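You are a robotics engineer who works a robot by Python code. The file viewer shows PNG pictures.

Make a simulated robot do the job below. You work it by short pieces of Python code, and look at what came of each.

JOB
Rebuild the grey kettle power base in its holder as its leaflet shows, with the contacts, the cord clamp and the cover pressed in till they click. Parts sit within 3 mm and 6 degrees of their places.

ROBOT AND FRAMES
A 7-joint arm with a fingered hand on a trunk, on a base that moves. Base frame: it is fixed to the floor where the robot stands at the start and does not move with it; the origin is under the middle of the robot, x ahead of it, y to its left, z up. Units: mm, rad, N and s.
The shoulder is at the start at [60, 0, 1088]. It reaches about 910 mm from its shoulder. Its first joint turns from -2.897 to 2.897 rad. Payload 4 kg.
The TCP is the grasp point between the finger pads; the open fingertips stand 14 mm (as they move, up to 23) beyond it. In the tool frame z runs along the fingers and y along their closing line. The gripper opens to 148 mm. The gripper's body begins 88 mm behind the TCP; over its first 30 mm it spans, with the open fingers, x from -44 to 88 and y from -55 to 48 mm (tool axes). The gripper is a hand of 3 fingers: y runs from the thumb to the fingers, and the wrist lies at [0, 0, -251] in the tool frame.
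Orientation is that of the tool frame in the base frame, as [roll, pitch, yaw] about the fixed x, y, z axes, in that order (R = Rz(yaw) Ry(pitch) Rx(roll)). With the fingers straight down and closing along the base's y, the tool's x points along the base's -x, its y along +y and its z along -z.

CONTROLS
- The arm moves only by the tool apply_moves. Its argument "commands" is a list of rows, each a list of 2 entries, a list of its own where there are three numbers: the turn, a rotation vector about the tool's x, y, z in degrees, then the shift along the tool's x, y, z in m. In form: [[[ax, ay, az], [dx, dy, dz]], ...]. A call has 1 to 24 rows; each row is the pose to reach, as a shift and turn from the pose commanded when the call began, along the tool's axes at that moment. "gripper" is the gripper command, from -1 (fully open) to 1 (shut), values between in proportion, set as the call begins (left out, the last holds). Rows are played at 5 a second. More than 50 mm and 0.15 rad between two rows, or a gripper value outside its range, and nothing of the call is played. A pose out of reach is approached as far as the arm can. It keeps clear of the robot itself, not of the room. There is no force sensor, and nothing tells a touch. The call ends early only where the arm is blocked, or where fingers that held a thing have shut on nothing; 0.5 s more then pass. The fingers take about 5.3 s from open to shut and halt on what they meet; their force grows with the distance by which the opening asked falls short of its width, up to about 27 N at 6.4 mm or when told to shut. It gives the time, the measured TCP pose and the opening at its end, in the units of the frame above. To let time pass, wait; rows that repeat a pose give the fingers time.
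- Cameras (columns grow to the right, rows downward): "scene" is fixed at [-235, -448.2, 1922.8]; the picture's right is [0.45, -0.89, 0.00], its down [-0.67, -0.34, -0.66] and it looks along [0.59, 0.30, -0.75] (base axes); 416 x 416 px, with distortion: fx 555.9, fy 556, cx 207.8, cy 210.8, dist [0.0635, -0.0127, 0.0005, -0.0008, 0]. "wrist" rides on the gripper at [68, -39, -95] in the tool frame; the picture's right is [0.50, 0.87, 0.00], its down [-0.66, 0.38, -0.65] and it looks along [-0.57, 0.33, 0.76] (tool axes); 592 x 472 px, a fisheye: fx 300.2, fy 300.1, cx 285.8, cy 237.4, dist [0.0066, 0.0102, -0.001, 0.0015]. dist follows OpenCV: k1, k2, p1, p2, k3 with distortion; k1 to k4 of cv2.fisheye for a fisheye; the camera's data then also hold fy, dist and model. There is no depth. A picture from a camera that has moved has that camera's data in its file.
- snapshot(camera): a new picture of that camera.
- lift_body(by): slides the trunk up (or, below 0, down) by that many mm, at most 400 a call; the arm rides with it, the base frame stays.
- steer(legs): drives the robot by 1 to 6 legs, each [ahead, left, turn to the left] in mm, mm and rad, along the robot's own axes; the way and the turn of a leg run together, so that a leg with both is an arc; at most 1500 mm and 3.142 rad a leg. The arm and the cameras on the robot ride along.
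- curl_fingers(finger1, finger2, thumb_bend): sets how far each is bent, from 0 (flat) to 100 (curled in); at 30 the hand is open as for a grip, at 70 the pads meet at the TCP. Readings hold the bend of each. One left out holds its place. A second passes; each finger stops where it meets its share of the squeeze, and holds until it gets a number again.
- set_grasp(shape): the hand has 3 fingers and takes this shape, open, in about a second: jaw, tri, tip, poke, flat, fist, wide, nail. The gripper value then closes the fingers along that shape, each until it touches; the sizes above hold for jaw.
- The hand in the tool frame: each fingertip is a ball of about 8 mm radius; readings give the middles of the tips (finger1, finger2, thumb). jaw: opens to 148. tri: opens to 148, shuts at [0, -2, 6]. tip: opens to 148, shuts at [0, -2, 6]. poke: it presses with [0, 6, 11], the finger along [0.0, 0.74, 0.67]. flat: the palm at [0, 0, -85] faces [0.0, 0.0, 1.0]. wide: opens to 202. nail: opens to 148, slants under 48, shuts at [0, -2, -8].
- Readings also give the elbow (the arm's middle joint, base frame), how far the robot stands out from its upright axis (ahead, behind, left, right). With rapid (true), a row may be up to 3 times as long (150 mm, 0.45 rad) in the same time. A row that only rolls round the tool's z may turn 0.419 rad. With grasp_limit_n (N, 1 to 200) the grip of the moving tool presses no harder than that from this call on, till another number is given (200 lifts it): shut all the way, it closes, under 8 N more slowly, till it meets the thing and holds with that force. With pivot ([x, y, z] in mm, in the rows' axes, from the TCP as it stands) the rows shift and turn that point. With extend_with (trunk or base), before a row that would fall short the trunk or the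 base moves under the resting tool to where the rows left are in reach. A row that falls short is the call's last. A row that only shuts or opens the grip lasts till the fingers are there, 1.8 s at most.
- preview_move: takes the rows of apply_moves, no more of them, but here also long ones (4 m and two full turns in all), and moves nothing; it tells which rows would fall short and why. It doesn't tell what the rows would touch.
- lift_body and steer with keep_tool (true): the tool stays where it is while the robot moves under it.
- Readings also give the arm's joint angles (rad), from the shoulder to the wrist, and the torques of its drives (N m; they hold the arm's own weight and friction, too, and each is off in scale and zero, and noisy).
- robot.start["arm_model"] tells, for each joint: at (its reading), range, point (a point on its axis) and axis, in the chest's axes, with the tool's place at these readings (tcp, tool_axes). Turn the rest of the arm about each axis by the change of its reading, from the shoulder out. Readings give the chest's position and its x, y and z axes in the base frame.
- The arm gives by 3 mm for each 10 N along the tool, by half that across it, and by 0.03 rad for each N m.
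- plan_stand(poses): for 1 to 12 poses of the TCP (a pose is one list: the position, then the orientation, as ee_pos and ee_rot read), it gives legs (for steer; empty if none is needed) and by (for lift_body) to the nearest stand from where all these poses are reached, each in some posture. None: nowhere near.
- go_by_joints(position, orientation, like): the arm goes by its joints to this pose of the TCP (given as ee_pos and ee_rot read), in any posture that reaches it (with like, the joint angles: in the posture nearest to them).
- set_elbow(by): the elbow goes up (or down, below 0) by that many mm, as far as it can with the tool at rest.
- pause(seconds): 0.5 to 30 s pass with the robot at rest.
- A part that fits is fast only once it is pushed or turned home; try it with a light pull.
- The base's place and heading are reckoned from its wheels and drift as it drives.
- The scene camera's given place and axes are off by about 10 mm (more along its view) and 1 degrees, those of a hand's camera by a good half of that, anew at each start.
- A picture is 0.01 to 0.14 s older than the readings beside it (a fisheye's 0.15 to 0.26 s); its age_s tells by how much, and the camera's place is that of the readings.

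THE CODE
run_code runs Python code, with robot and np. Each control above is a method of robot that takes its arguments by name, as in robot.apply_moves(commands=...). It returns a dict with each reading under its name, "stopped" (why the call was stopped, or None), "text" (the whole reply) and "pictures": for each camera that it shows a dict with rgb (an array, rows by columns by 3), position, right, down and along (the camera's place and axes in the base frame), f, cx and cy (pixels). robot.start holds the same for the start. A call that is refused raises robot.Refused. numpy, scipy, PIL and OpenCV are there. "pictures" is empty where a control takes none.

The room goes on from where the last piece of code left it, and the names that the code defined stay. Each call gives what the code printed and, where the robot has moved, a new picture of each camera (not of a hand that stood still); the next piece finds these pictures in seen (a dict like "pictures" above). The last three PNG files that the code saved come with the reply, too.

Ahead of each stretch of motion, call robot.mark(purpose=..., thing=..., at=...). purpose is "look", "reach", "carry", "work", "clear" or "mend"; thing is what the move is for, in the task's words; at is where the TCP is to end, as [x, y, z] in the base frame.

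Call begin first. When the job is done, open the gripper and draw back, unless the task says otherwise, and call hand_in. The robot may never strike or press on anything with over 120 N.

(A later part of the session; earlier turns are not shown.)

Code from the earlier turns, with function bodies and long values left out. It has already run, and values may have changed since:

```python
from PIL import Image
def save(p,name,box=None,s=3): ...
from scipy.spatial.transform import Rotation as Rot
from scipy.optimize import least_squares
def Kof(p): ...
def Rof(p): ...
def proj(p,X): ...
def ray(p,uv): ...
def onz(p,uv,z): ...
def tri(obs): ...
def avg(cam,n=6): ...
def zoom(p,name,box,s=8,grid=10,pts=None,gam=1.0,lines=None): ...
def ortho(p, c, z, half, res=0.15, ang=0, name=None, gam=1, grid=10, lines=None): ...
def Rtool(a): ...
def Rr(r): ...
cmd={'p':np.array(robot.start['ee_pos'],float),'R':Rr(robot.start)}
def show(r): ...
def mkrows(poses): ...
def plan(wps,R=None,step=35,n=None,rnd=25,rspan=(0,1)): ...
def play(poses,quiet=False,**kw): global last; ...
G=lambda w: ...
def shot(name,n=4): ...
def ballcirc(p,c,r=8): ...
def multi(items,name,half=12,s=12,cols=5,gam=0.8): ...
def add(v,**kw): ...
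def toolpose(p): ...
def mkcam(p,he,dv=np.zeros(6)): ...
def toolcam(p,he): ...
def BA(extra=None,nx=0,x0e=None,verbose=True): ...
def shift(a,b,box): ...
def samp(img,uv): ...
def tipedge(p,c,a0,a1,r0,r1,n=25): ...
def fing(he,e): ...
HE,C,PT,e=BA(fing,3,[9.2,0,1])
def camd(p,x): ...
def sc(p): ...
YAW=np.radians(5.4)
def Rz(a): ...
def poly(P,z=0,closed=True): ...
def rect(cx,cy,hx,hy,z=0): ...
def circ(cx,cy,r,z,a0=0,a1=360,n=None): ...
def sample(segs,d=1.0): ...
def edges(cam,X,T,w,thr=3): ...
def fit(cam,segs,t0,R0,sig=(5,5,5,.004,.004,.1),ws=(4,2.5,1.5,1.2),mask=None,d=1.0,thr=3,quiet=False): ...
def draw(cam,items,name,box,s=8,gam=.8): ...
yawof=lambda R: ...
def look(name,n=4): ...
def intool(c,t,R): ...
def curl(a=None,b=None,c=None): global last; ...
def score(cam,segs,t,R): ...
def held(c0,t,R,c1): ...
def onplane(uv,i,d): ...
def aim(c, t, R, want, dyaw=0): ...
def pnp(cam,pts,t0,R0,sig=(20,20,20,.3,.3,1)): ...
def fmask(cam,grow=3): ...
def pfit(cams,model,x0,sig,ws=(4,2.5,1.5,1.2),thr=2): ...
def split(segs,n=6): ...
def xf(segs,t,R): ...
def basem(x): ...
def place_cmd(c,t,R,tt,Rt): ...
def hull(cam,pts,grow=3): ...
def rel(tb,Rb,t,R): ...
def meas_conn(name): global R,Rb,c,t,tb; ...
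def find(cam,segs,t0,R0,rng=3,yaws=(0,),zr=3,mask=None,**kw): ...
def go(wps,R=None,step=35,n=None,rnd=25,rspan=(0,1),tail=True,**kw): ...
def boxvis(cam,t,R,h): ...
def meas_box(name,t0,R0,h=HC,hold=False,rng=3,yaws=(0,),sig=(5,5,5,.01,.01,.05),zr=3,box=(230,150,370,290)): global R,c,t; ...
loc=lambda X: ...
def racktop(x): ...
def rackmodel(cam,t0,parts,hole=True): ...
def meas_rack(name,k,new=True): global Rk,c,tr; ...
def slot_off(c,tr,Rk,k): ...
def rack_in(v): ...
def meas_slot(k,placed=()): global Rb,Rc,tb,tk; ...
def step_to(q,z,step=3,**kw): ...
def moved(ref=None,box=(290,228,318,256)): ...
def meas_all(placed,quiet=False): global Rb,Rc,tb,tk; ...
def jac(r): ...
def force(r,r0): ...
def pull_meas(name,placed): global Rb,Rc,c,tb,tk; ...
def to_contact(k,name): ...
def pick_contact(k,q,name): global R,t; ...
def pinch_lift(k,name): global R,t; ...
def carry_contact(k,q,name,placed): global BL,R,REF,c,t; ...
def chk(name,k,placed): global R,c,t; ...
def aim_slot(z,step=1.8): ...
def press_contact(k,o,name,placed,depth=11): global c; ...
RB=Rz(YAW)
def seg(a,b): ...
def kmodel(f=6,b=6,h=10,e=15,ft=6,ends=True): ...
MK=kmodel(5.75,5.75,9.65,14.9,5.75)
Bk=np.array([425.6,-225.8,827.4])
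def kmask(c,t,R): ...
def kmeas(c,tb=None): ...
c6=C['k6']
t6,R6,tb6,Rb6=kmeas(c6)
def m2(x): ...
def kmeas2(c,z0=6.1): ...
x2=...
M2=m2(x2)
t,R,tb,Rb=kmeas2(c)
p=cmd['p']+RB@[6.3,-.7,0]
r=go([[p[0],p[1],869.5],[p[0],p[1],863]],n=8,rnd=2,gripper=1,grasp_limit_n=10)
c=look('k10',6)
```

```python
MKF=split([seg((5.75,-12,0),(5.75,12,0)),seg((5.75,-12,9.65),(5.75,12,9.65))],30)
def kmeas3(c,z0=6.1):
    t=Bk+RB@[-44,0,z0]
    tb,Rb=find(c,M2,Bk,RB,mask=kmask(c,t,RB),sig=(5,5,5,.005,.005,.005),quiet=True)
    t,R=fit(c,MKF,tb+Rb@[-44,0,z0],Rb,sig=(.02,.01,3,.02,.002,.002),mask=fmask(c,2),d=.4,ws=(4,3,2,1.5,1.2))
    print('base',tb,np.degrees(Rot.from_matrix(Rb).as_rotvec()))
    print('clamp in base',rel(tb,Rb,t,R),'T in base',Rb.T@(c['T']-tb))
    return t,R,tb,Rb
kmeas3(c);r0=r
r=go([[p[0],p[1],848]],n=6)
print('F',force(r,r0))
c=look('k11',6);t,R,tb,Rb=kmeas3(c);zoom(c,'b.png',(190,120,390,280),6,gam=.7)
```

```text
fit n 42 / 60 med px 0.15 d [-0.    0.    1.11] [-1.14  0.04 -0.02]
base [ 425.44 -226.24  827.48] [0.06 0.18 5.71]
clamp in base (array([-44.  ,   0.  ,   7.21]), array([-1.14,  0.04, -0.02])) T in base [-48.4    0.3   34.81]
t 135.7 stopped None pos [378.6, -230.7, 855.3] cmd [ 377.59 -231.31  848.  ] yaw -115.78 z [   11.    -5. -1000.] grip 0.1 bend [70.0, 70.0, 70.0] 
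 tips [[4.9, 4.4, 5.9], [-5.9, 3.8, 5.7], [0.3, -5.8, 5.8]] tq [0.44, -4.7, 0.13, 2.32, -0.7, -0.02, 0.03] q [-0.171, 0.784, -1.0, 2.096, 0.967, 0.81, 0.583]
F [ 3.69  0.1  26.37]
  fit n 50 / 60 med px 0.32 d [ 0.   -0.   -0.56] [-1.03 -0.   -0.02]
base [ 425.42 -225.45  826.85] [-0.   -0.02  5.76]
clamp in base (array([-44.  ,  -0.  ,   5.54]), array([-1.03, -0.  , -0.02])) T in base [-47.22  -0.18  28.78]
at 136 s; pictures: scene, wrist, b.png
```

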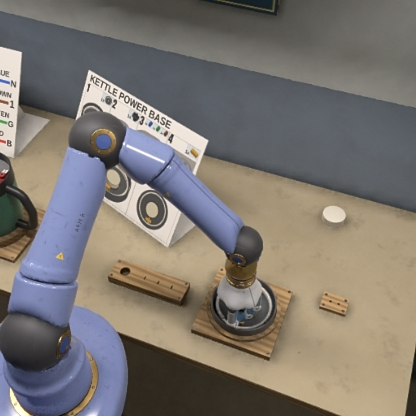

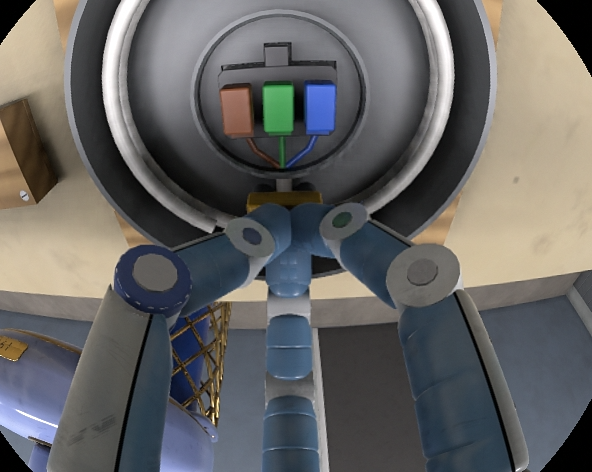

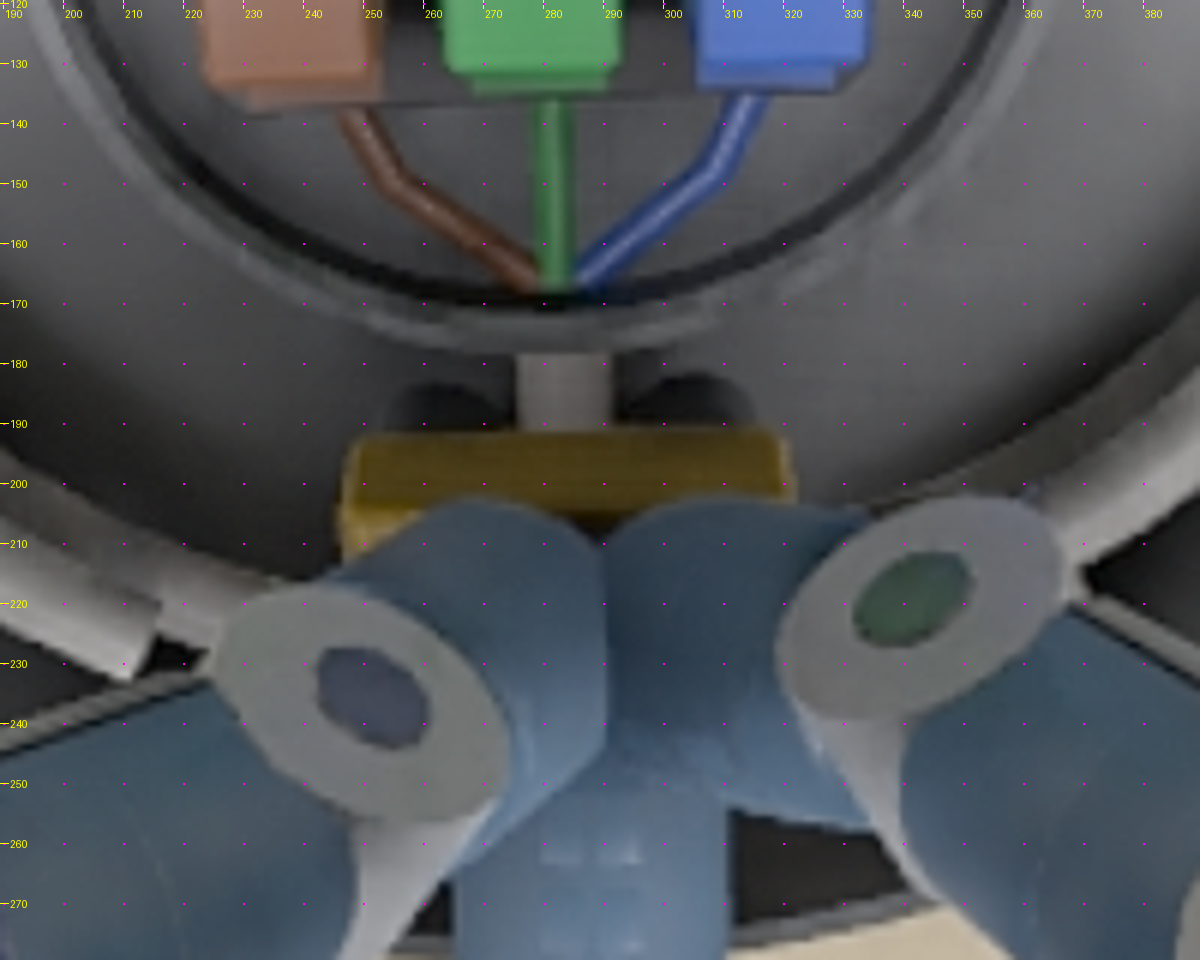

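```python
r=go([[p[0]-.4,p[1],844]],n=2)
print('F',force(r,r0))
c=look('k12',6);t,R,tb,Rb=kmeas3(c);zoom(c,'b.png',(190,120,390,280),6,gam=.7)
```

```text
t 136.6 stopped None pos [378.8, -230.8, 855.0] cmd [ 377.19 -231.31  844.  ] yaw -115.96 z [   13.    -7. -1000.] grip 0.1 bend [70.0, 70.0, 70.0] 
 tips [[4.9, 4.4, 5.9], [-5.9, 3.8, 5.7], [0.3, -5.8, 5.8]] tq [0.9, -1.29, 1.83, 4.39, -0.94, -0.24, 0.05] q [-0.168, 0.784, -0.997, 2.096, 0.969, 0.808, 0.581]
F [ 4.62  1.05 37.6 ]
  fit n 49 / 60 med px 0.31 d [ 0.   -0.   -0.55] [-2.37 -0.02 -0.04]
base [ 425.43 -225.15  826.43] [-0.09  0.1   5.69]
clamp in base (array([-44.  ,  -0.  ,   5.55]), array([-2.37, -0.02, -0.04])) T in base [-47.22  -0.3   28.44]
at 137 s; pictures: scene, wrist, b.png
```

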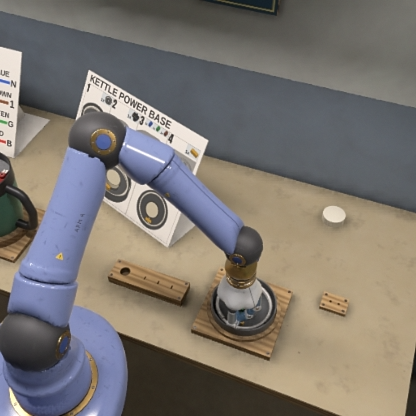

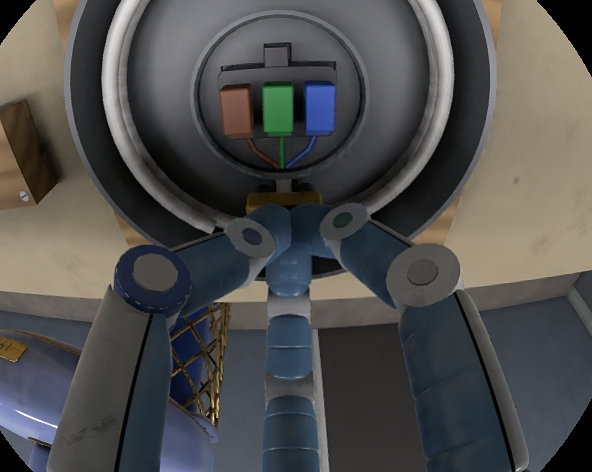

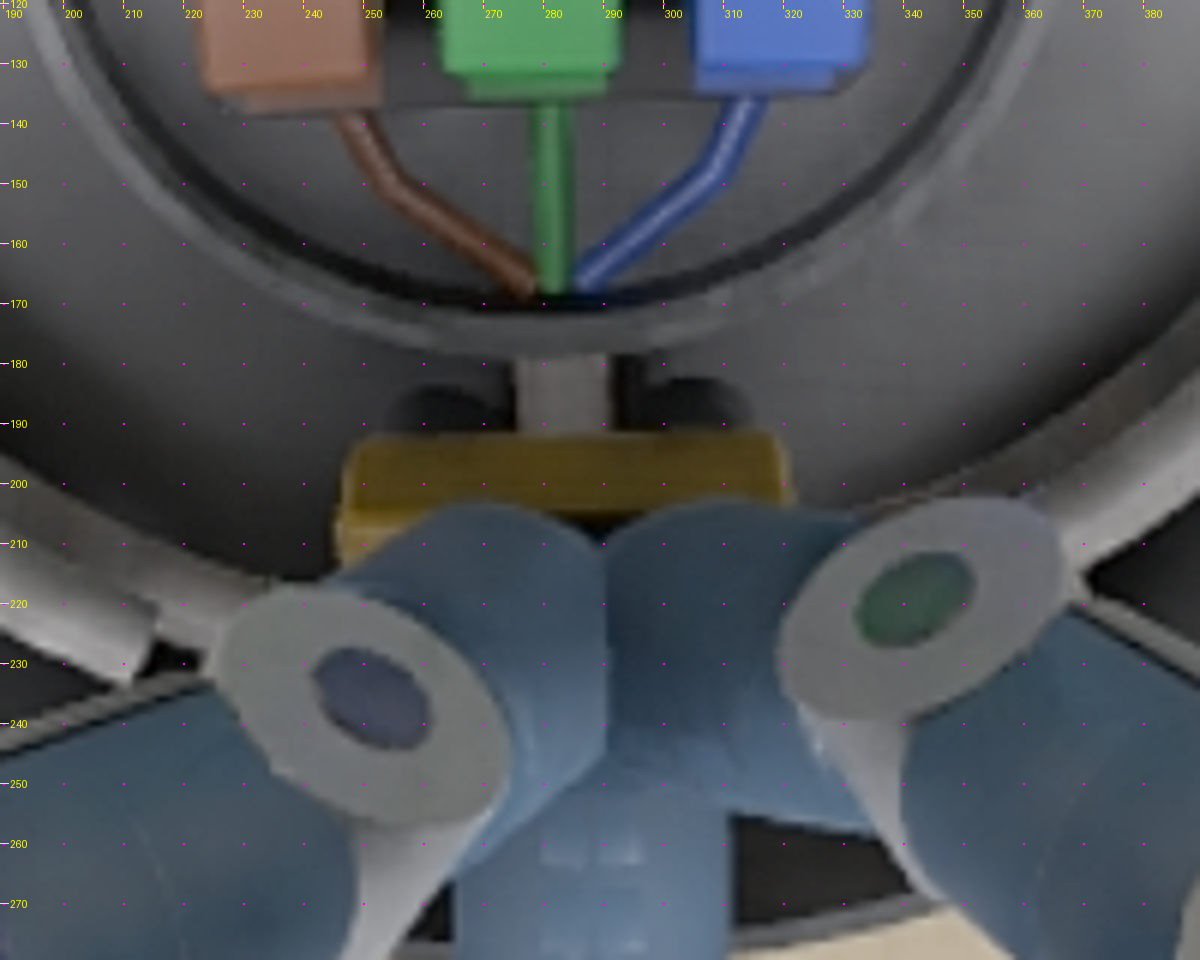

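```python
robot.mark(purpose='clear',thing='cord clamp',at=[float(p[0]),float(p[1]),872.])
r=go([[p[0],p[1],872]],n=4)
r=robot.snapshot(camera='scene')
c=look('k13',4);c=look('k13',8);t,R,tb,Rb=kmeas3(c);zoom(c,'b.png',(190,120,390,280),6,gam=.7)
ims=[]
for v in ['k9','k10','k13']:
    t,R,tb,Rb=kmeas3(C[v]);cc=tb+Rb@[-40,0,5.08]
    ortho(C[v],cc,cc[2],(16,20),res=.08,ang=YAW,name='t.png',gam=.6,grid=5);ims.append(Image.open('t.png').copy())
w,h=ims[0].size;W=Image.new('RGB',(3*w,h))
for i,im in enumerate(ims): W.paste(im,(w*i,0))
W.save('t.png')
s=sc(avg('scene',12));zoom(s,'s.png',(312,195,356,235),22,grid=5)
```

```text
t 138.3 stopped None pos [377.8, -230.4, 871.2] cmd [ 377.59 -231.31  872.  ] yaw -116.07 z [    4.    -1. -1000.] grip 0.1 bend [70.0, 70.0, 70.0] 
 tips [[5.6, 4.4, 7.2], [-6.5, 3.9, 5.8], [0.8, -6.2, 7.4]] tq [-0.31, -11.88, -4.38, -3.71, 0.02, -0.08, 0.05] q [-0.208, 0.766, -1.052, 2.093, 0.929, 0.852, 0.611]
  fit n 60 / 60 med px 0.29 d [ 0.  -0.  -0.2] [-0.73 -0.05 -0.01]
base [ 425.72 -225.91  827.52] [0.09 0.25 5.53]
clamp in base (array([-44. ,  -0. ,   5.9]), array([-0.73, -0.05, -0.01])) T in base [-48.35   0.68  43.82]
  fit n 59 / 60 med px 0.21 d [0.   0.   2.03] [-2.79 -0.06 -0.05]
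base [ 425.8  -225.95  828.55] [-0.01  0.1   5.38]
clamp in base (array([-44.  ,   0.  ,   8.13]), array([-2.79, -0.06, -0.05])) T in base [-54.25   1.06  43.  ]
  fit n 42 / 60 med px 0.15 d [-0.    0.    1.11] [-1.14  0.04 -0.02]
base [ 425.44 -226.24  827.48] [0.06 0.18 5.71]
clamp in base (array([-44.  ,   0.  ,   7.21]), array([-1.14,  0.04, -0.02])) T in base [-48.4    0.3   34.81]
  fit n 60 / 60 med px 0.29 d [ 0.  -0.  -0.2] [-0.73 -0.05 -0.01]
base [ 425.72 -225.91  827.52] [0.09 0.25 5.53]
clamp in base (array([-44. ,  -0. ,   5.9]), array([-0.73, -0.05, -0.01])) T in base [-48.35   0.68  43.82]
at 138 s; pictures: scene, wrist, b.png, t.png, s.png
```

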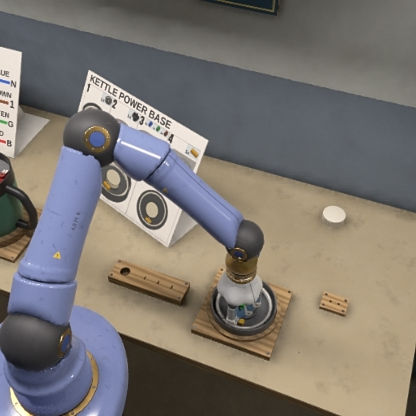

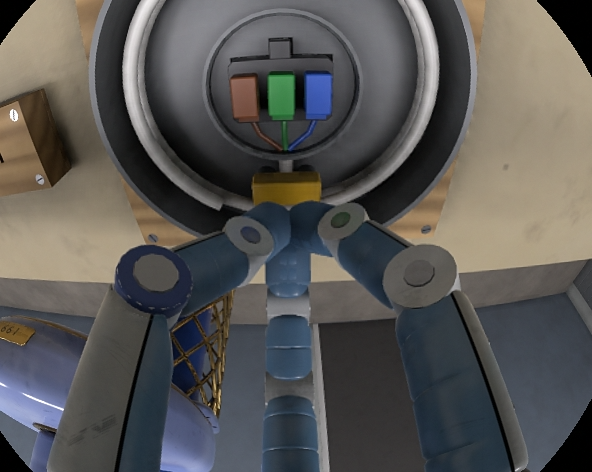

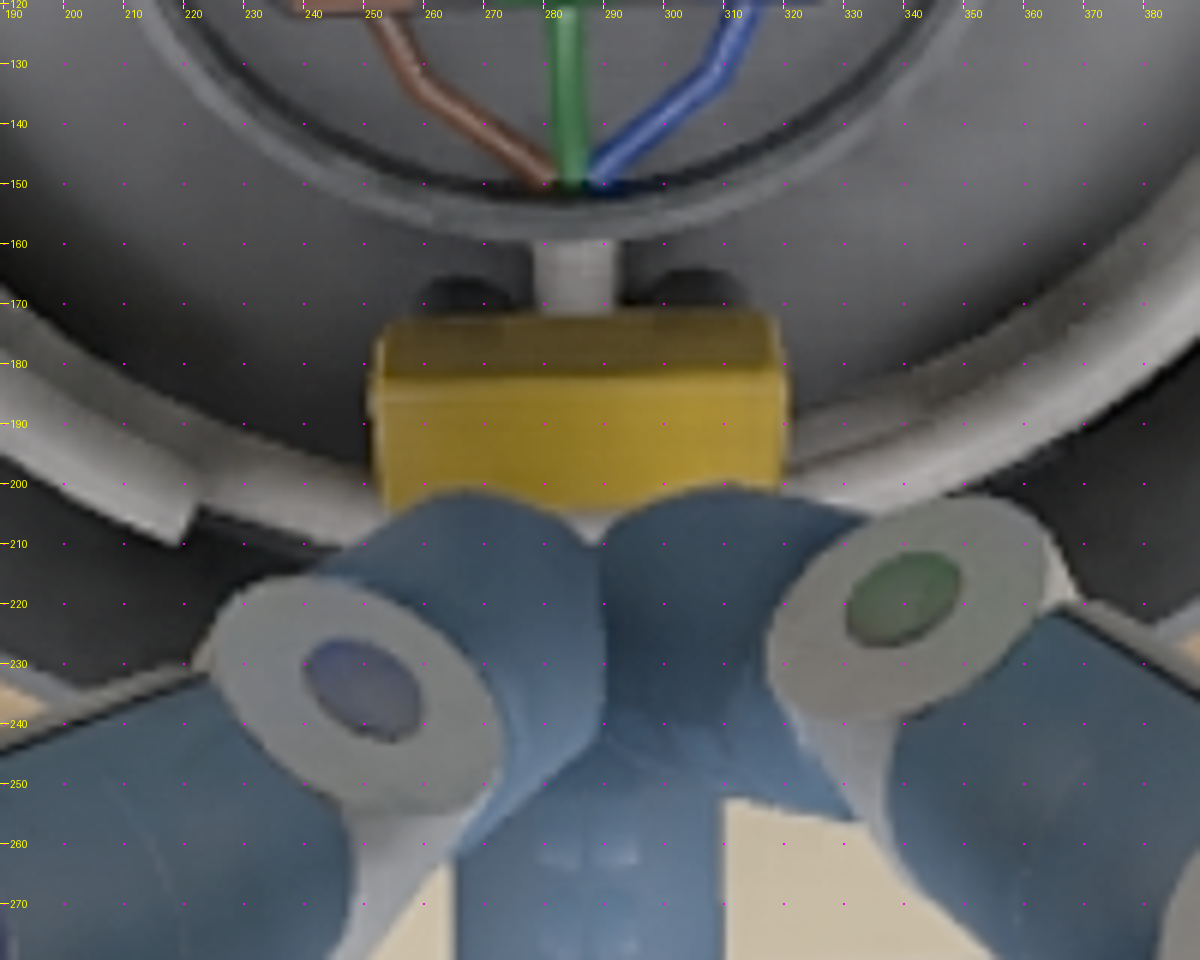

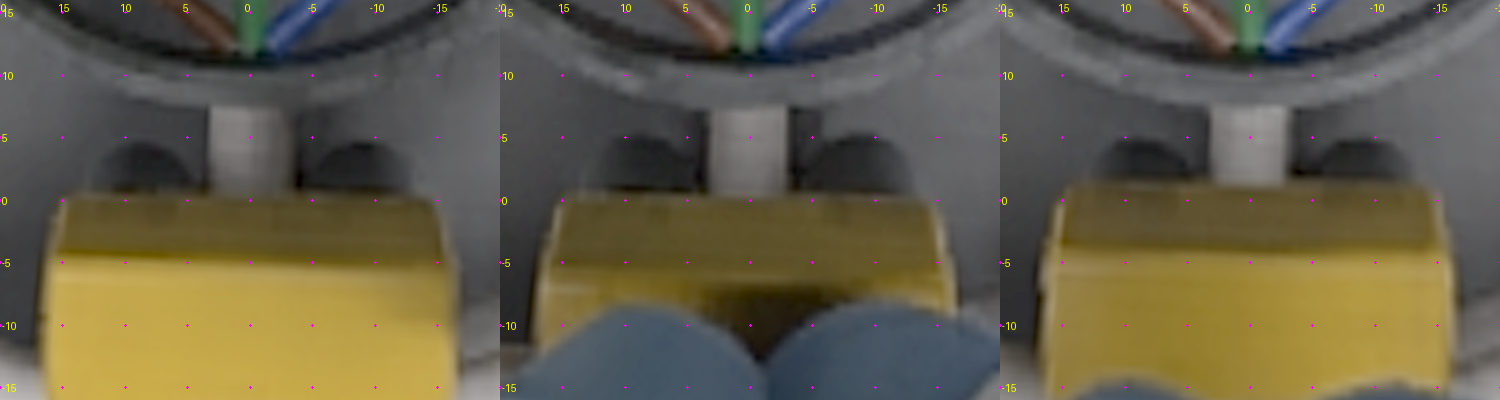

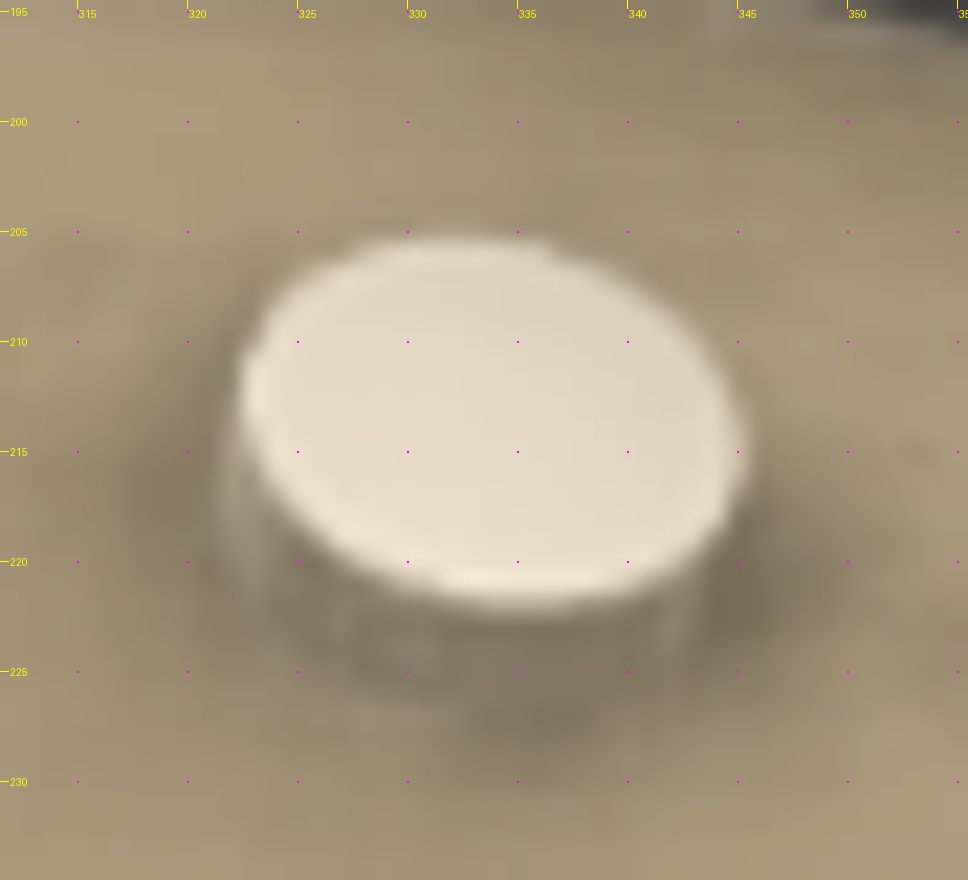

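```python
def pose6(p,R): return [float(v) for v in p]+[float(v) for v in Rot.from_matrix(R).as_euler('xyz')]
for a in (-116,-84,0,60):
    R_=Rtool(np.radians(a))
    q=robot.plan_stand(poses=[pose6([798,-319,818],R_),pose6([798,-319,870],R_),pose6([425,-226,845],R_),pose6([425,-226,890],R_)]);print(a,q['text'])
q=robot.preview_move(commands=mkrows([(np.array([798,-319,860.]),cmd['R'])]));print(q['text'])
print(robot.start['arm_model']);print(robot.start['text'])
zoom(C['w0'],'a.png',(0,0,592,300),2,grid=50,gam=.6)
zoom(c,'b.png',(0,220,592,472),2,grid=50,gam=.6)
zoom(s,'s.png',(0,0,416,416),2,grid=50,gam=.6)
```

```text
-116 legs: [[300.0, -150.0, 0.0], [0.0, 0.0, 0.262]]
by: -300.0
-84 legs: [[300.0, -150.0, 0.0], [0.0, 0.0, 0.262]]
by: -300.0
0 legs: [[300.0, -150.0, 0.0], [0.0, 0.0, 0.262]]
by: -300.0
60 legs: [[300.0, -150.0, 0.0], [0.0, 0.0, 0.262]]
by: -300.0
would fall short: row 1 (row 1: the arm is stretched; short by 144.0 mm and 0.0 rad; no clear posture reaches the last pose from here; it does with the base 300.0 mm ahead and 0.0 to the left; with extend_with the robot looks for a place from which the rows are in reach)
fingertips at the last pose, as now bent (base frame): [[802.0, -325.0, 852.0], [791.0, -319.0, 853.0], [801.0, -313.0, 852.0]]
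{'at': [-0.01466, -0.25796, -0.69935, 2.21395, -0.18239, 1.13342, -2.16107], 'range': [[-2.86234, 2.86234], [-1.46608, 2.05949], [-2.56563, 2.56563], [0.03491, 2.56563], [-2.86234, 2.86234], [-2.00713, 2.00713], [-3.00197, 3.00197]], 'point': [[60.0, 0.0, -161.7], [60.0, 0.0, 0.2], [34.3, -0.4, 97.8], [1.5, -24.4, 332.8], [88.4, -90.5, 321.5], [253.9, -201.4, 228.3], [253.8, -201.4, 158.3]], 'axis': [[0.0, 0.0, -1.0], [-0.0146, 0.9999, 0.0], [-0.2551, -0.0037, 0.9669], [0.6112, 0.7742, 0.1642], [0.7525, -0.5042, -0.4236], [0.5566, 0.8308, -0.0001], [-0.0001, 0.0, -1.0]], 'slides': [False, False, False, False, False, False, False], 'tcp': [253.8, -201.4, -22.4], 'tool_axes': [[-1.0, 0.0, 0.0001], [0.0, 1.0, 0.0], [-0.0001, 0.0, -1.0]]}
time_s: 0.0
ee_pos: [253.3, -201.5, 1066.9]
ee_rot: [-3.141, -0.001, 3.141]
grip_width: 148.0
shape: jaw
bend: [30.0, 30.0, 30.0]
fingertips: [[71.8, 41.2, 6.0], [-70.9, 40.7, 6.1], [-0.9, -82.1, 6.1]]
joint angles: [-0.014, -0.258, -0.7, 2.213, -0.183, 1.133, -2.161]
joint torques: [-0.3, -2.09, 1.0, -6.13, -0.04, -0.06, 0.05]
elbow: [1.7, -22.8, 1420.3]
trunk travel left (down, up): [-523.0, 67.0]
robot x, y, heading: [1.5, -1.0, 0.0]
stands out: [336.0, 285.0, 308.0, 292.0]
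chest position: [-0.4, 0.2, 1087.9]
chest axes: [[1.0, 0.0, 0.0], [0.0, 1.0, 0.0], [0.0, 0.0, 1.0]]
at 138 s; pictures: scene, wrist, a.png, b.png, s.png
```

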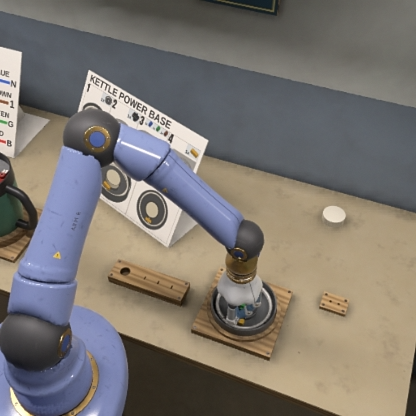

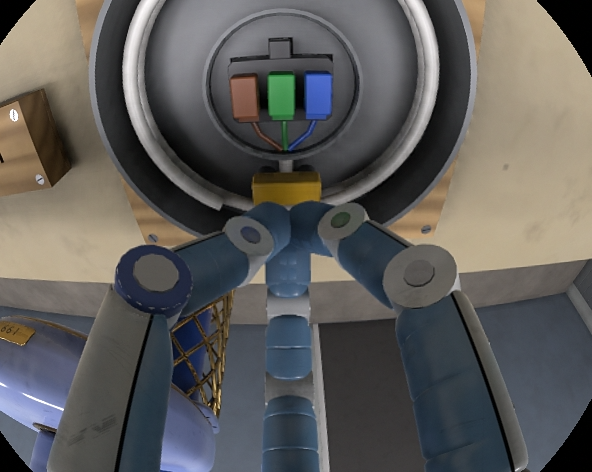

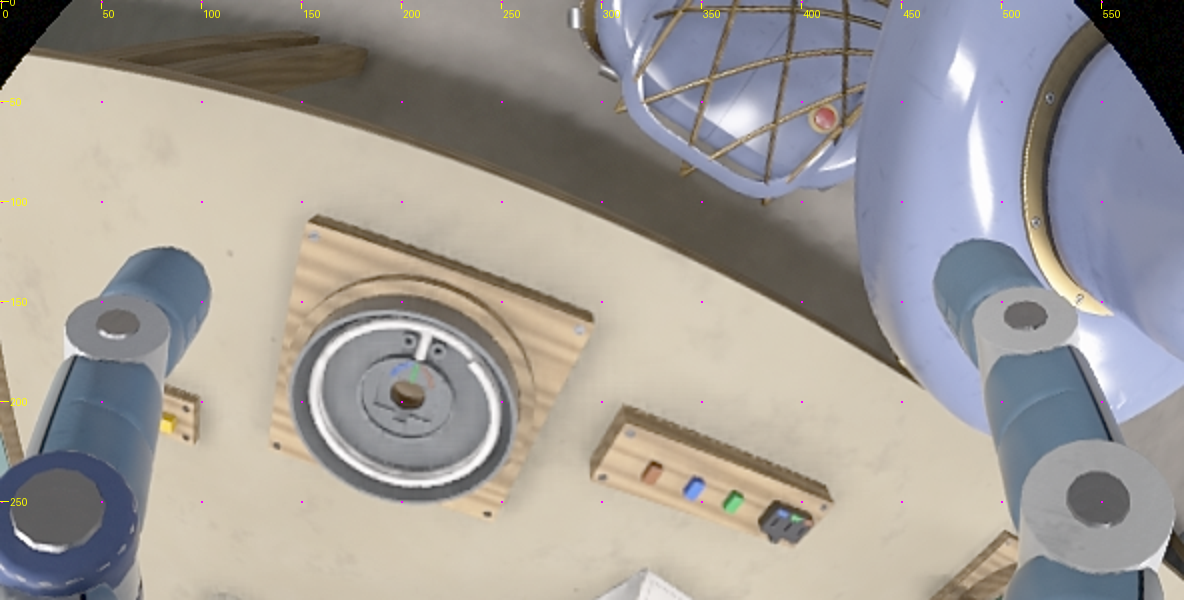

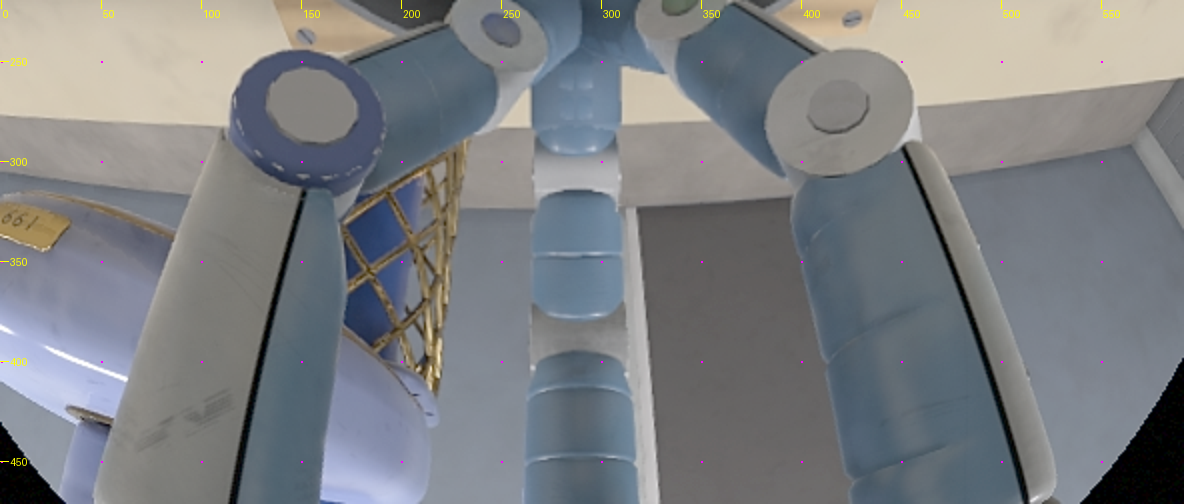

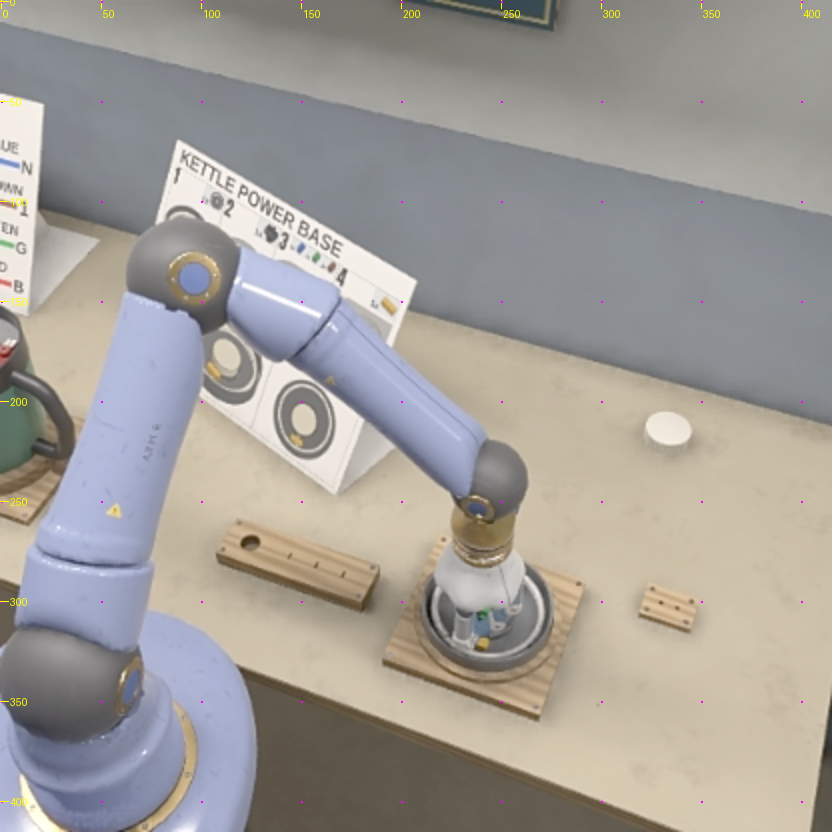

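```python
for u in [(125,333),(200,359),(350,412),(405,414),(415,315),(210,156),(415,213)]: print(u,onz(s,u,802))
c0=C['w0'];print(c0['position'])
for u in [(100,47),(300,110),(450,187)]: print(u,onz(c0,u,802))
print('leg foot',[onz(c0,u,0) for u in [(183,25),(183,35),(158,18),(170,42)]])
# silhouette rays of the trunk top in scene and w0: distance to the vertical axis and height there
def axd(cam,u,ax=(0,0)):
    d=ray(cam,u);o=np.array(cam['position'],float);k=-((o[:2]-ax)@d[:2])/(d[:2]@d[:2]);X=o+k*d;return X.round(0),np.linalg.norm(X[:2]-ax).round(0)
print('k13',c['position'])
for u in [(233,292),(227,340),(221,380),(219,415),(219,428),(216,450),(210,470),(210,310),(200,380)]: print(u,axd(c,u))
for z in (850,880,910):
    print(z,[onz(s,u,z)[:2].round(0) for u in [(80,306),(105,318),(120,338),(128,370),(122,412)]])
    print('  ',[onz(c0,u,z)[:2].round(0) for u in [(445,0),(432,50),(427,100),(436,150),(460,192),(495,217),(560,211),(590,185)]])
ims=[Image.fromarray((255*(C[v]['rgb']/255.)**.6).astype(np.uint8)) for v in ['k1','k6','w2','w17','w27','w38']]
W=Image.new('RGB',(592*3,472*2))
for i,im in enumerate(ims): W.paste(im,(592*(i%3),472*(i//3)))
W.save('a.png')
```

```text
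(125, 333) [254.77 -14.94 802.  ]
(200, 359) [ 275.47 -193.42  802.  ]
(350, 412) [ 313.15 -515.98  802.  ]
(405, 414) [ 360.84 -614.89  802.  ]
(415, 315) [ 600.79 -581.48  802.  ]
(210, 156) [865.24  79.85 802.  ]
(415, 213) [ 917.13 -509.47  802.  ]
[ 189.04 -238.39 1149.23]
(100, 47) [ 295.55 -426.92  802.  ]
(300, 110) [ 267.98 -171.04  802.  ]
(450, 187) [243.11  75.18 802.  ]
leg foot [array([ 347.6, -560.8,    0. ]), array([ 382.62, -544.94,    0.  ]), array([ 356.57, -663.34,    0.  ]), array([ 425.87, -581.49,   -0.  ])]
k13 [ 451.69 -224.27  954.27]
(233, 292) (array([ -23., -151.,  574.]), np.float64(153.0))
(227, 340) (array([ -23., -152.,  686.]), np.float64(154.0))
(221, 380) (array([ -24., -149.,  764.]), np.float64(151.0))
(219, 415) (array([ -23., -152.,  826.]), np.float64(154.0))
(219, 428) (array([ -23., -154.,  847.]), np.float64(156.0))
(216, 450) (array([ -23., -152.,  883.]), np.float64(154.0))
(210, 470) (array([ -24., -146.,  915.]), np.float64(148.0))
(210, 310) (array([ -26., -111.,  620.]), np.float64(114.0))
(200, 380) (array([ -26., -114.,  767.]), np.float64(117.0))
850 [array([245.,  91.]), array([245.,  25.]), array([219., -31.]), array([166., -85.]), array([  88., -121.])]
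   [array([  76., -124.]), array([ 127., -104.]), array([172., -73.]), array([210., -23.]), array([232.,  51.]), array([226., 141.]), array([137., 264.]), array([ 62., 279.])]
880 [array([232.,  76.]), array([232.,  11.]), array([206., -43.]), array([155., -96.]), array([  79., -131.])]
   [array([  87., -135.]), array([ 133., -117.]), array([174., -90.]), array([208., -45.]), array([228.,  22.]), array([222., 103.]), array([142., 213.]), array([ 75., 227.])]
910 [array([219.,  60.]), array([218.,  -2.]), array([194., -55.]), array([ 143., -106.]), array([  70., -140.])]
   [array([  98., -147.]), array([ 139., -131.]), array([ 176., -107.]), array([206., -66.]), array([224.,  -7.]), array([219.,  65.]), array([147., 163.]), array([ 88., 175.])]
at 138 s; pictures: a.png
```

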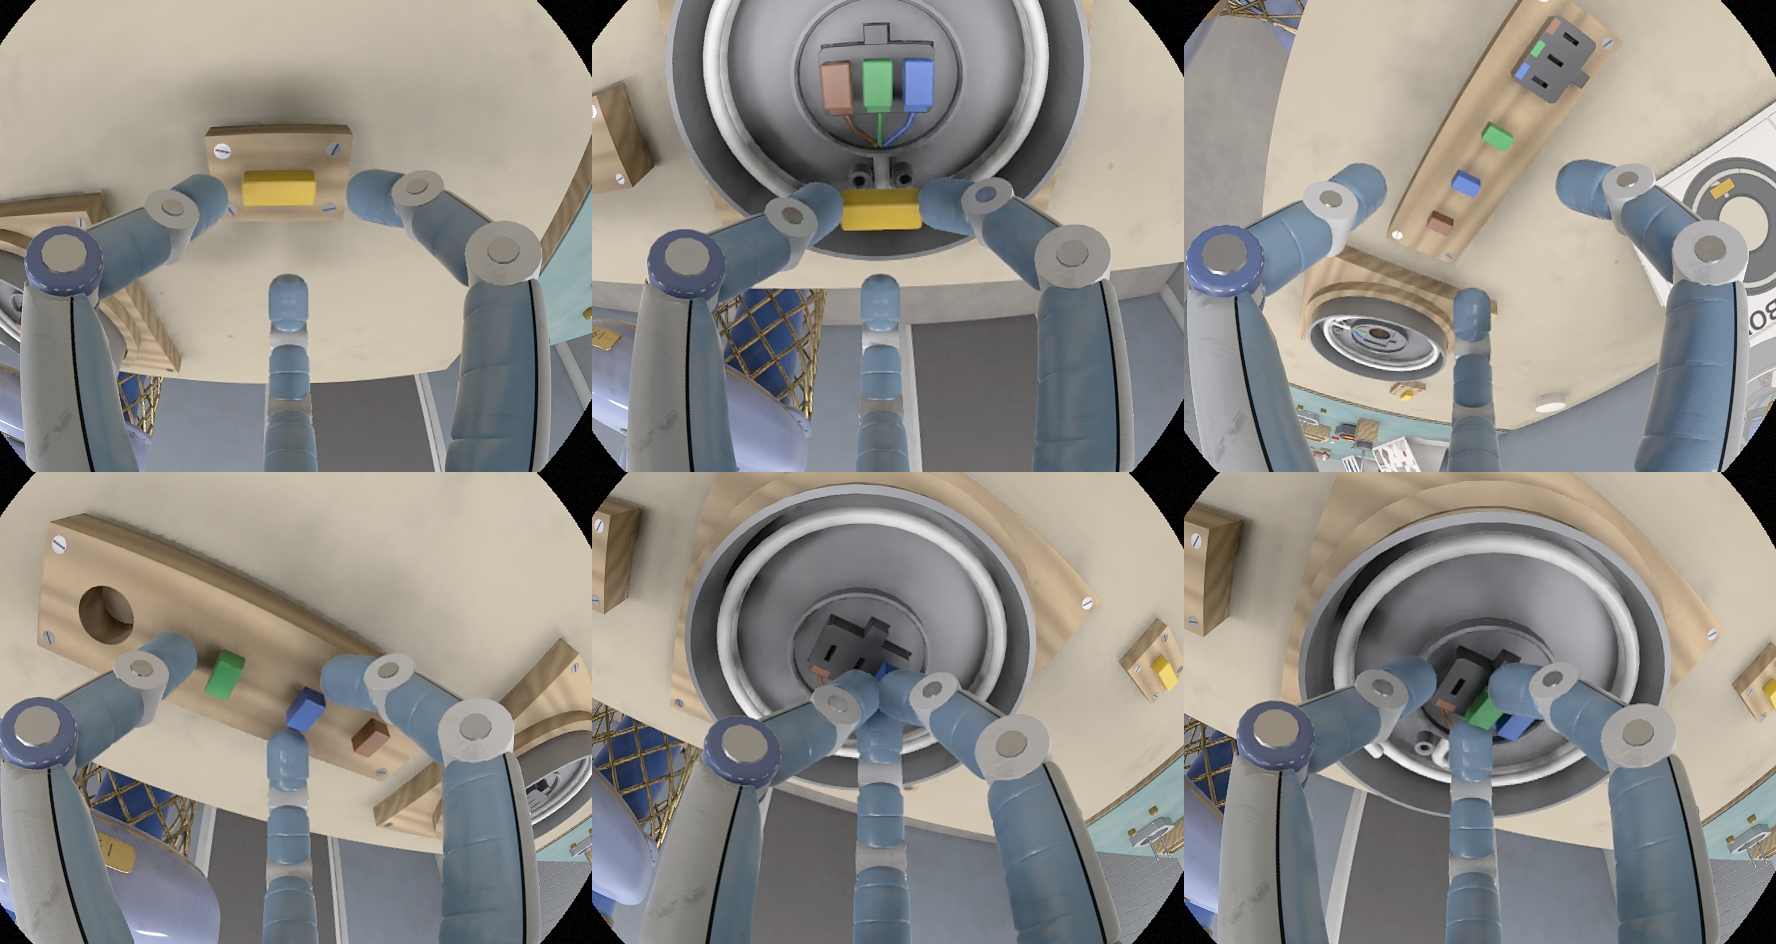

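```python
for v in C:
    uv=proj(C[v],np.array([[150,0,780.]]))[0]
    if 0<uv[0]<592 and 0<uv[1]<472: print(v,C[v]['position'].round(0),uv.round(0))
MT=circ(0,0,153,802,-110,110,60)+circ(0,0,153,700,-110,110,60)+circ(0,0,153,600,-110,110,60)
draw(C['w17'],[(MT,np.zeros(3),np.eye(3))],'a.png',(0,250,250,472),5,gam=.6)
draw(C['k13'],[(MT,np.zeros(3),np.eye(3))],'b.png',(0,250,250,472),5,gam=.6)
draw(C['w0'],[(MT+circ(0,0,200,300,-180,180,60),np.zeros(3),np.eye(3))],'t.png',(270,0,592,230),4,gam=.6)
```

```text
w0 [ 189. -238. 1149.] [452. 105.]
w16 [452.  35. 936.] [150. 332.]
w17 [455.  35. 922.] [146. 344.]
w18 [455.  35. 922.] [146. 344.]
w19 [454.  34. 927.] [147. 339.]
w20 [454.  34. 945.] [151. 326.]
w31 [450.  69. 931.] [178. 345.]
w32a [451.  69. 921.] [176. 354.]
w32b [450.  70. 928.] [178. 349.]
w33a [452.  69. 922.] [176. 353.]
w33b [450.  68. 929.] [177. 348.]
w41 [456.   0. 933.] [119. 323.]
w42a [458.  -1. 922.] [115. 332.]
w42b [457.  -1. 929.] [116. 327.]
w43 [ 484. -161.  947.] [  3. 263.]
w48 [ 484. -163.  946.] [  0. 264.]
w49 [ 485. -165.  955.] [  4. 258.]
k0 [ 485. -165.  955.] [  4. 258.]
k1 [ 607. -403.  927.] [ 38. 364.]
k2 [ 606. -400.  910.] [ 36. 373.]
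k3 [ 605. -400.  911.] [ 35. 372.]
k4 [ 605. -399.  911.] [ 36. 372.]
k5 [ 606. -400.  927.] [ 39. 365.]
k6 [ 444. -223.  945.] [ 88. 325.]
k7 [ 445. -223.  938.] [ 86. 330.]
k8 [ 445. -225.  933.] [ 84. 333.]
k9 [ 446. -224.  954.] [ 90. 319.]
k10 [ 451. -225.  945.] [ 89. 327.]
k11 [ 452. -224.  939.] [ 87. 334.]
k12 [ 452. -224.  938.] [ 87. 336.]
k13 [ 452. -224.  954.] [ 92. 322.]
at 138 s; pictures: a.png, b.png, t.png
```

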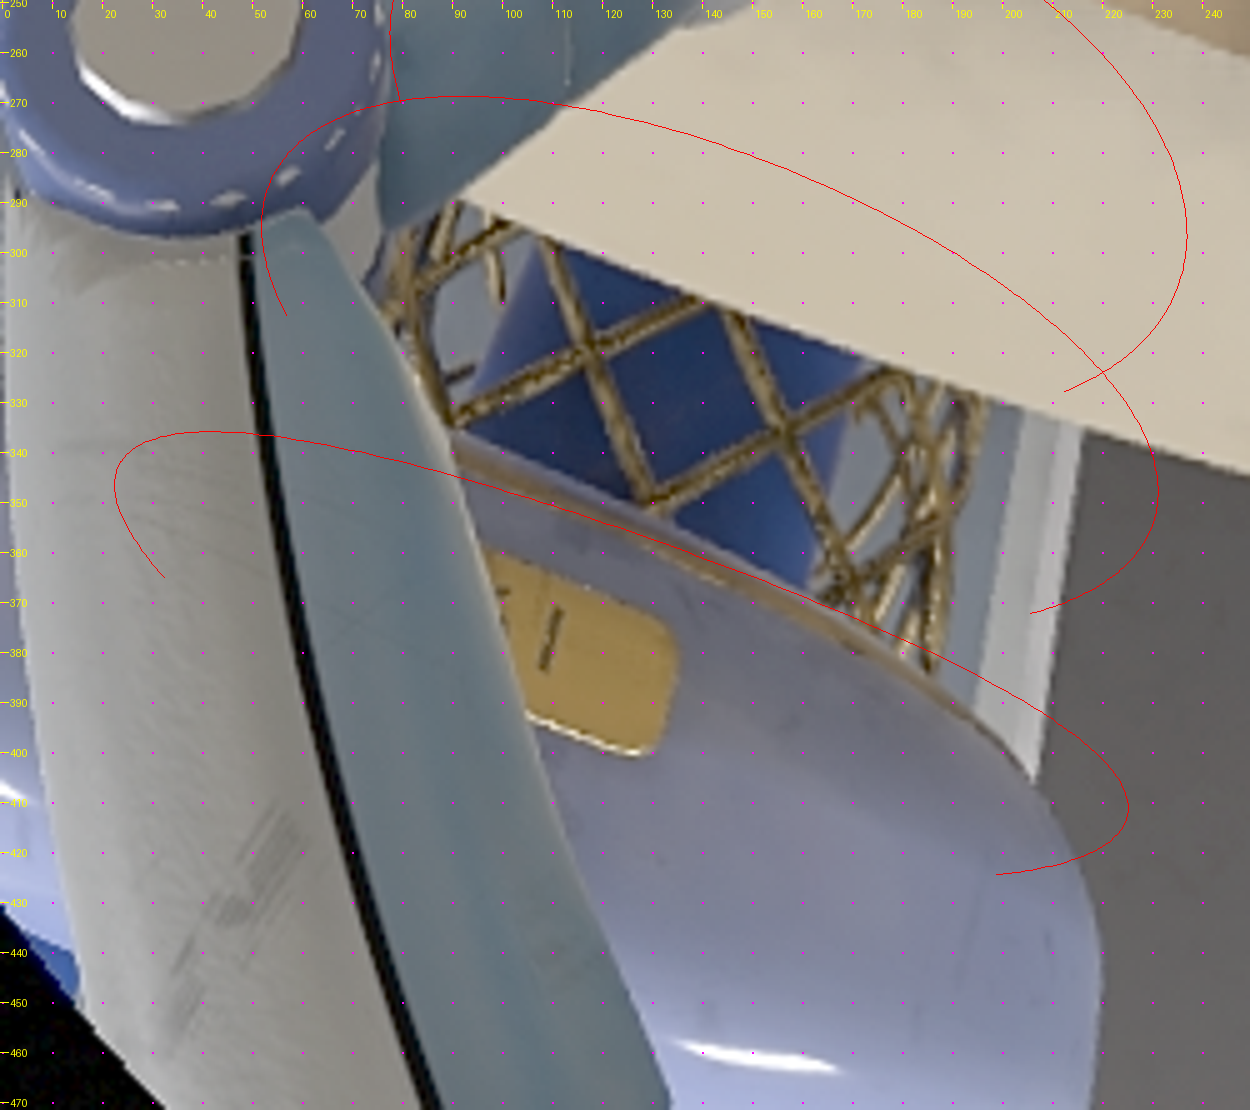

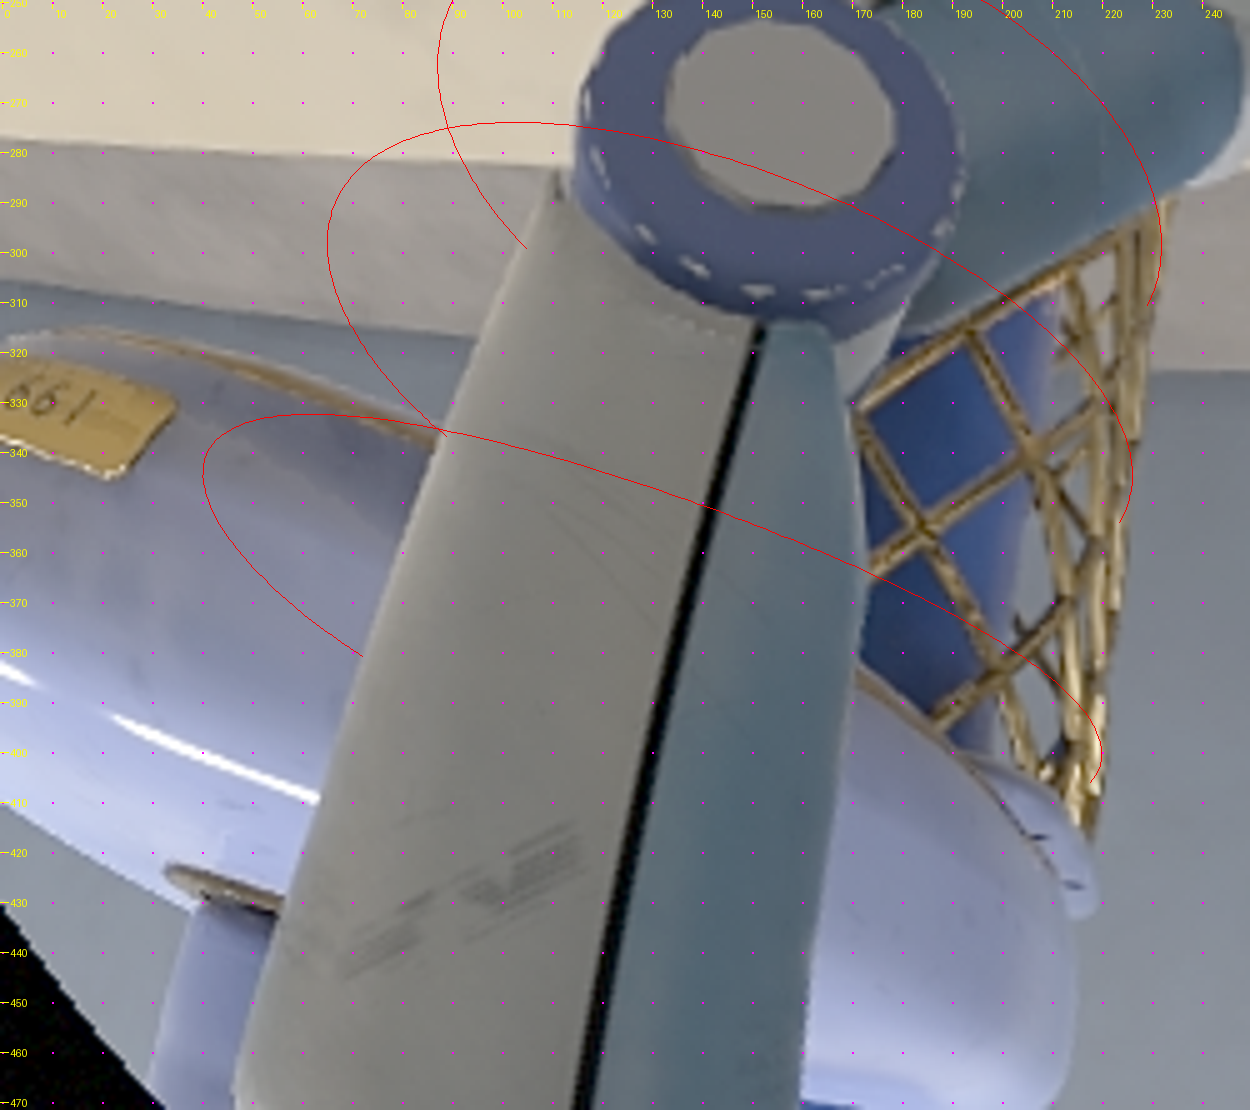

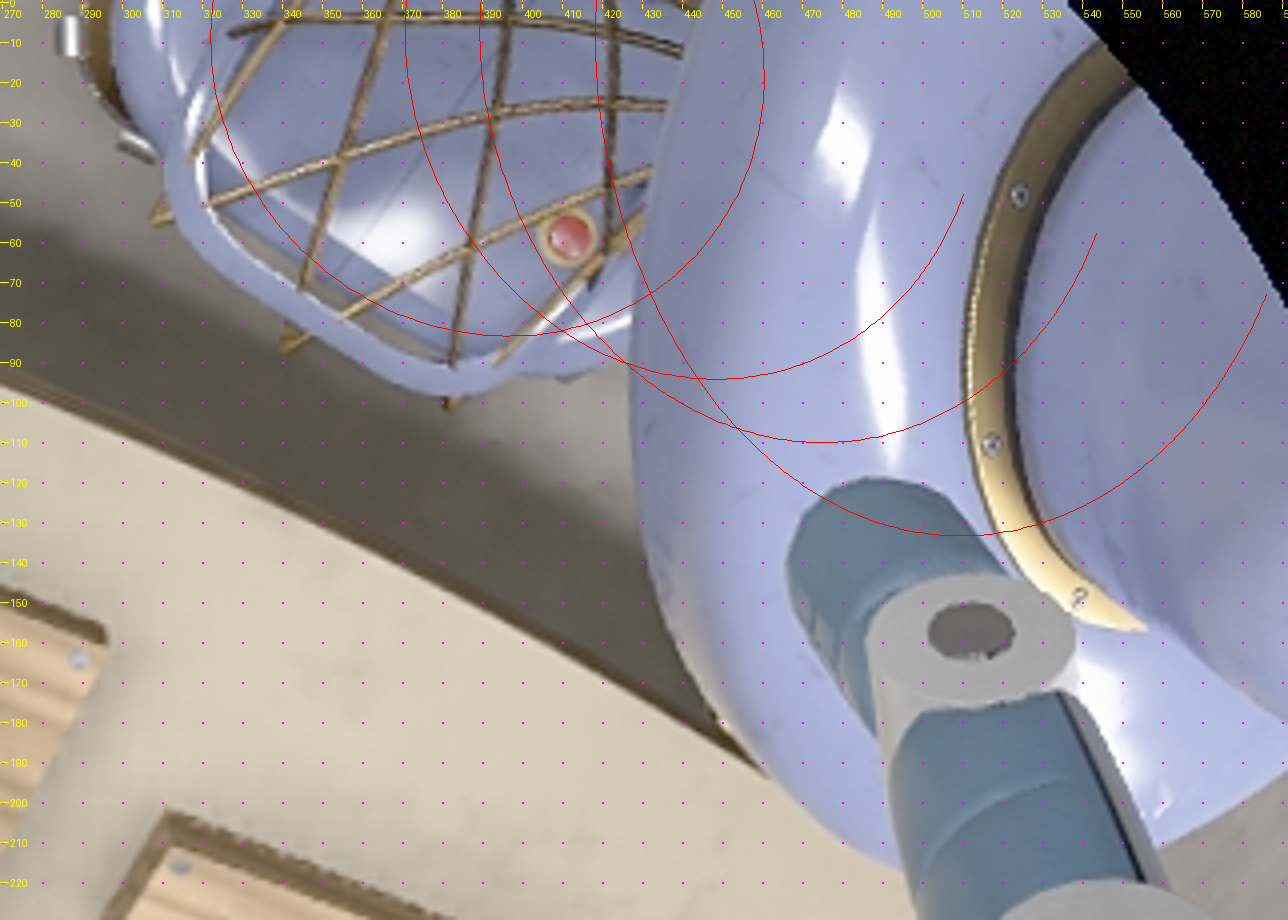

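```python
obs=[(C['w17'],u) for u in [(100,345),(130,358),(160,373),(190,391),(204,404)]]+[(C['k13'],u) for u in [(20,317),(50,324),(80,335),(175,388),(195,402),(207,418)]]
f=lambda x:[np.hypot(*(onz(c_,u,x[1])[:2]-[x[2],0]))-x[0] for c_,u in obs]
q=least_squares(f,[150,825,60]);print(q.x,q.fun)
zoom(C['w42a'],'a.png',(30,260,230,420),5,gam=.6)
zoom(C['w32a'],'b.png',(60,280,260,440),5,gam=.6)
zoom(C['k1'],'t.png',(0,330,200,472),5,gam=.6)
print(onz(s,(169,246),802),onz(s,(120,260),825),onz(s,(108,277),825),onz(s,(182,298),825))
```

```text
[243.18 928.97 235.8 ] [-2.58 -2.16 -1.12  1.02  3.59 -5.22  1.71  5.5   4.46  1.5  -6.72]
[515.05  20.19 802.  ] [407.33  94.79 825.  ] [352.11  92.5  825.  ] [380.74 -91.78 825.  ]
at 138 s; pictures: a.png, b.png, t.png
```

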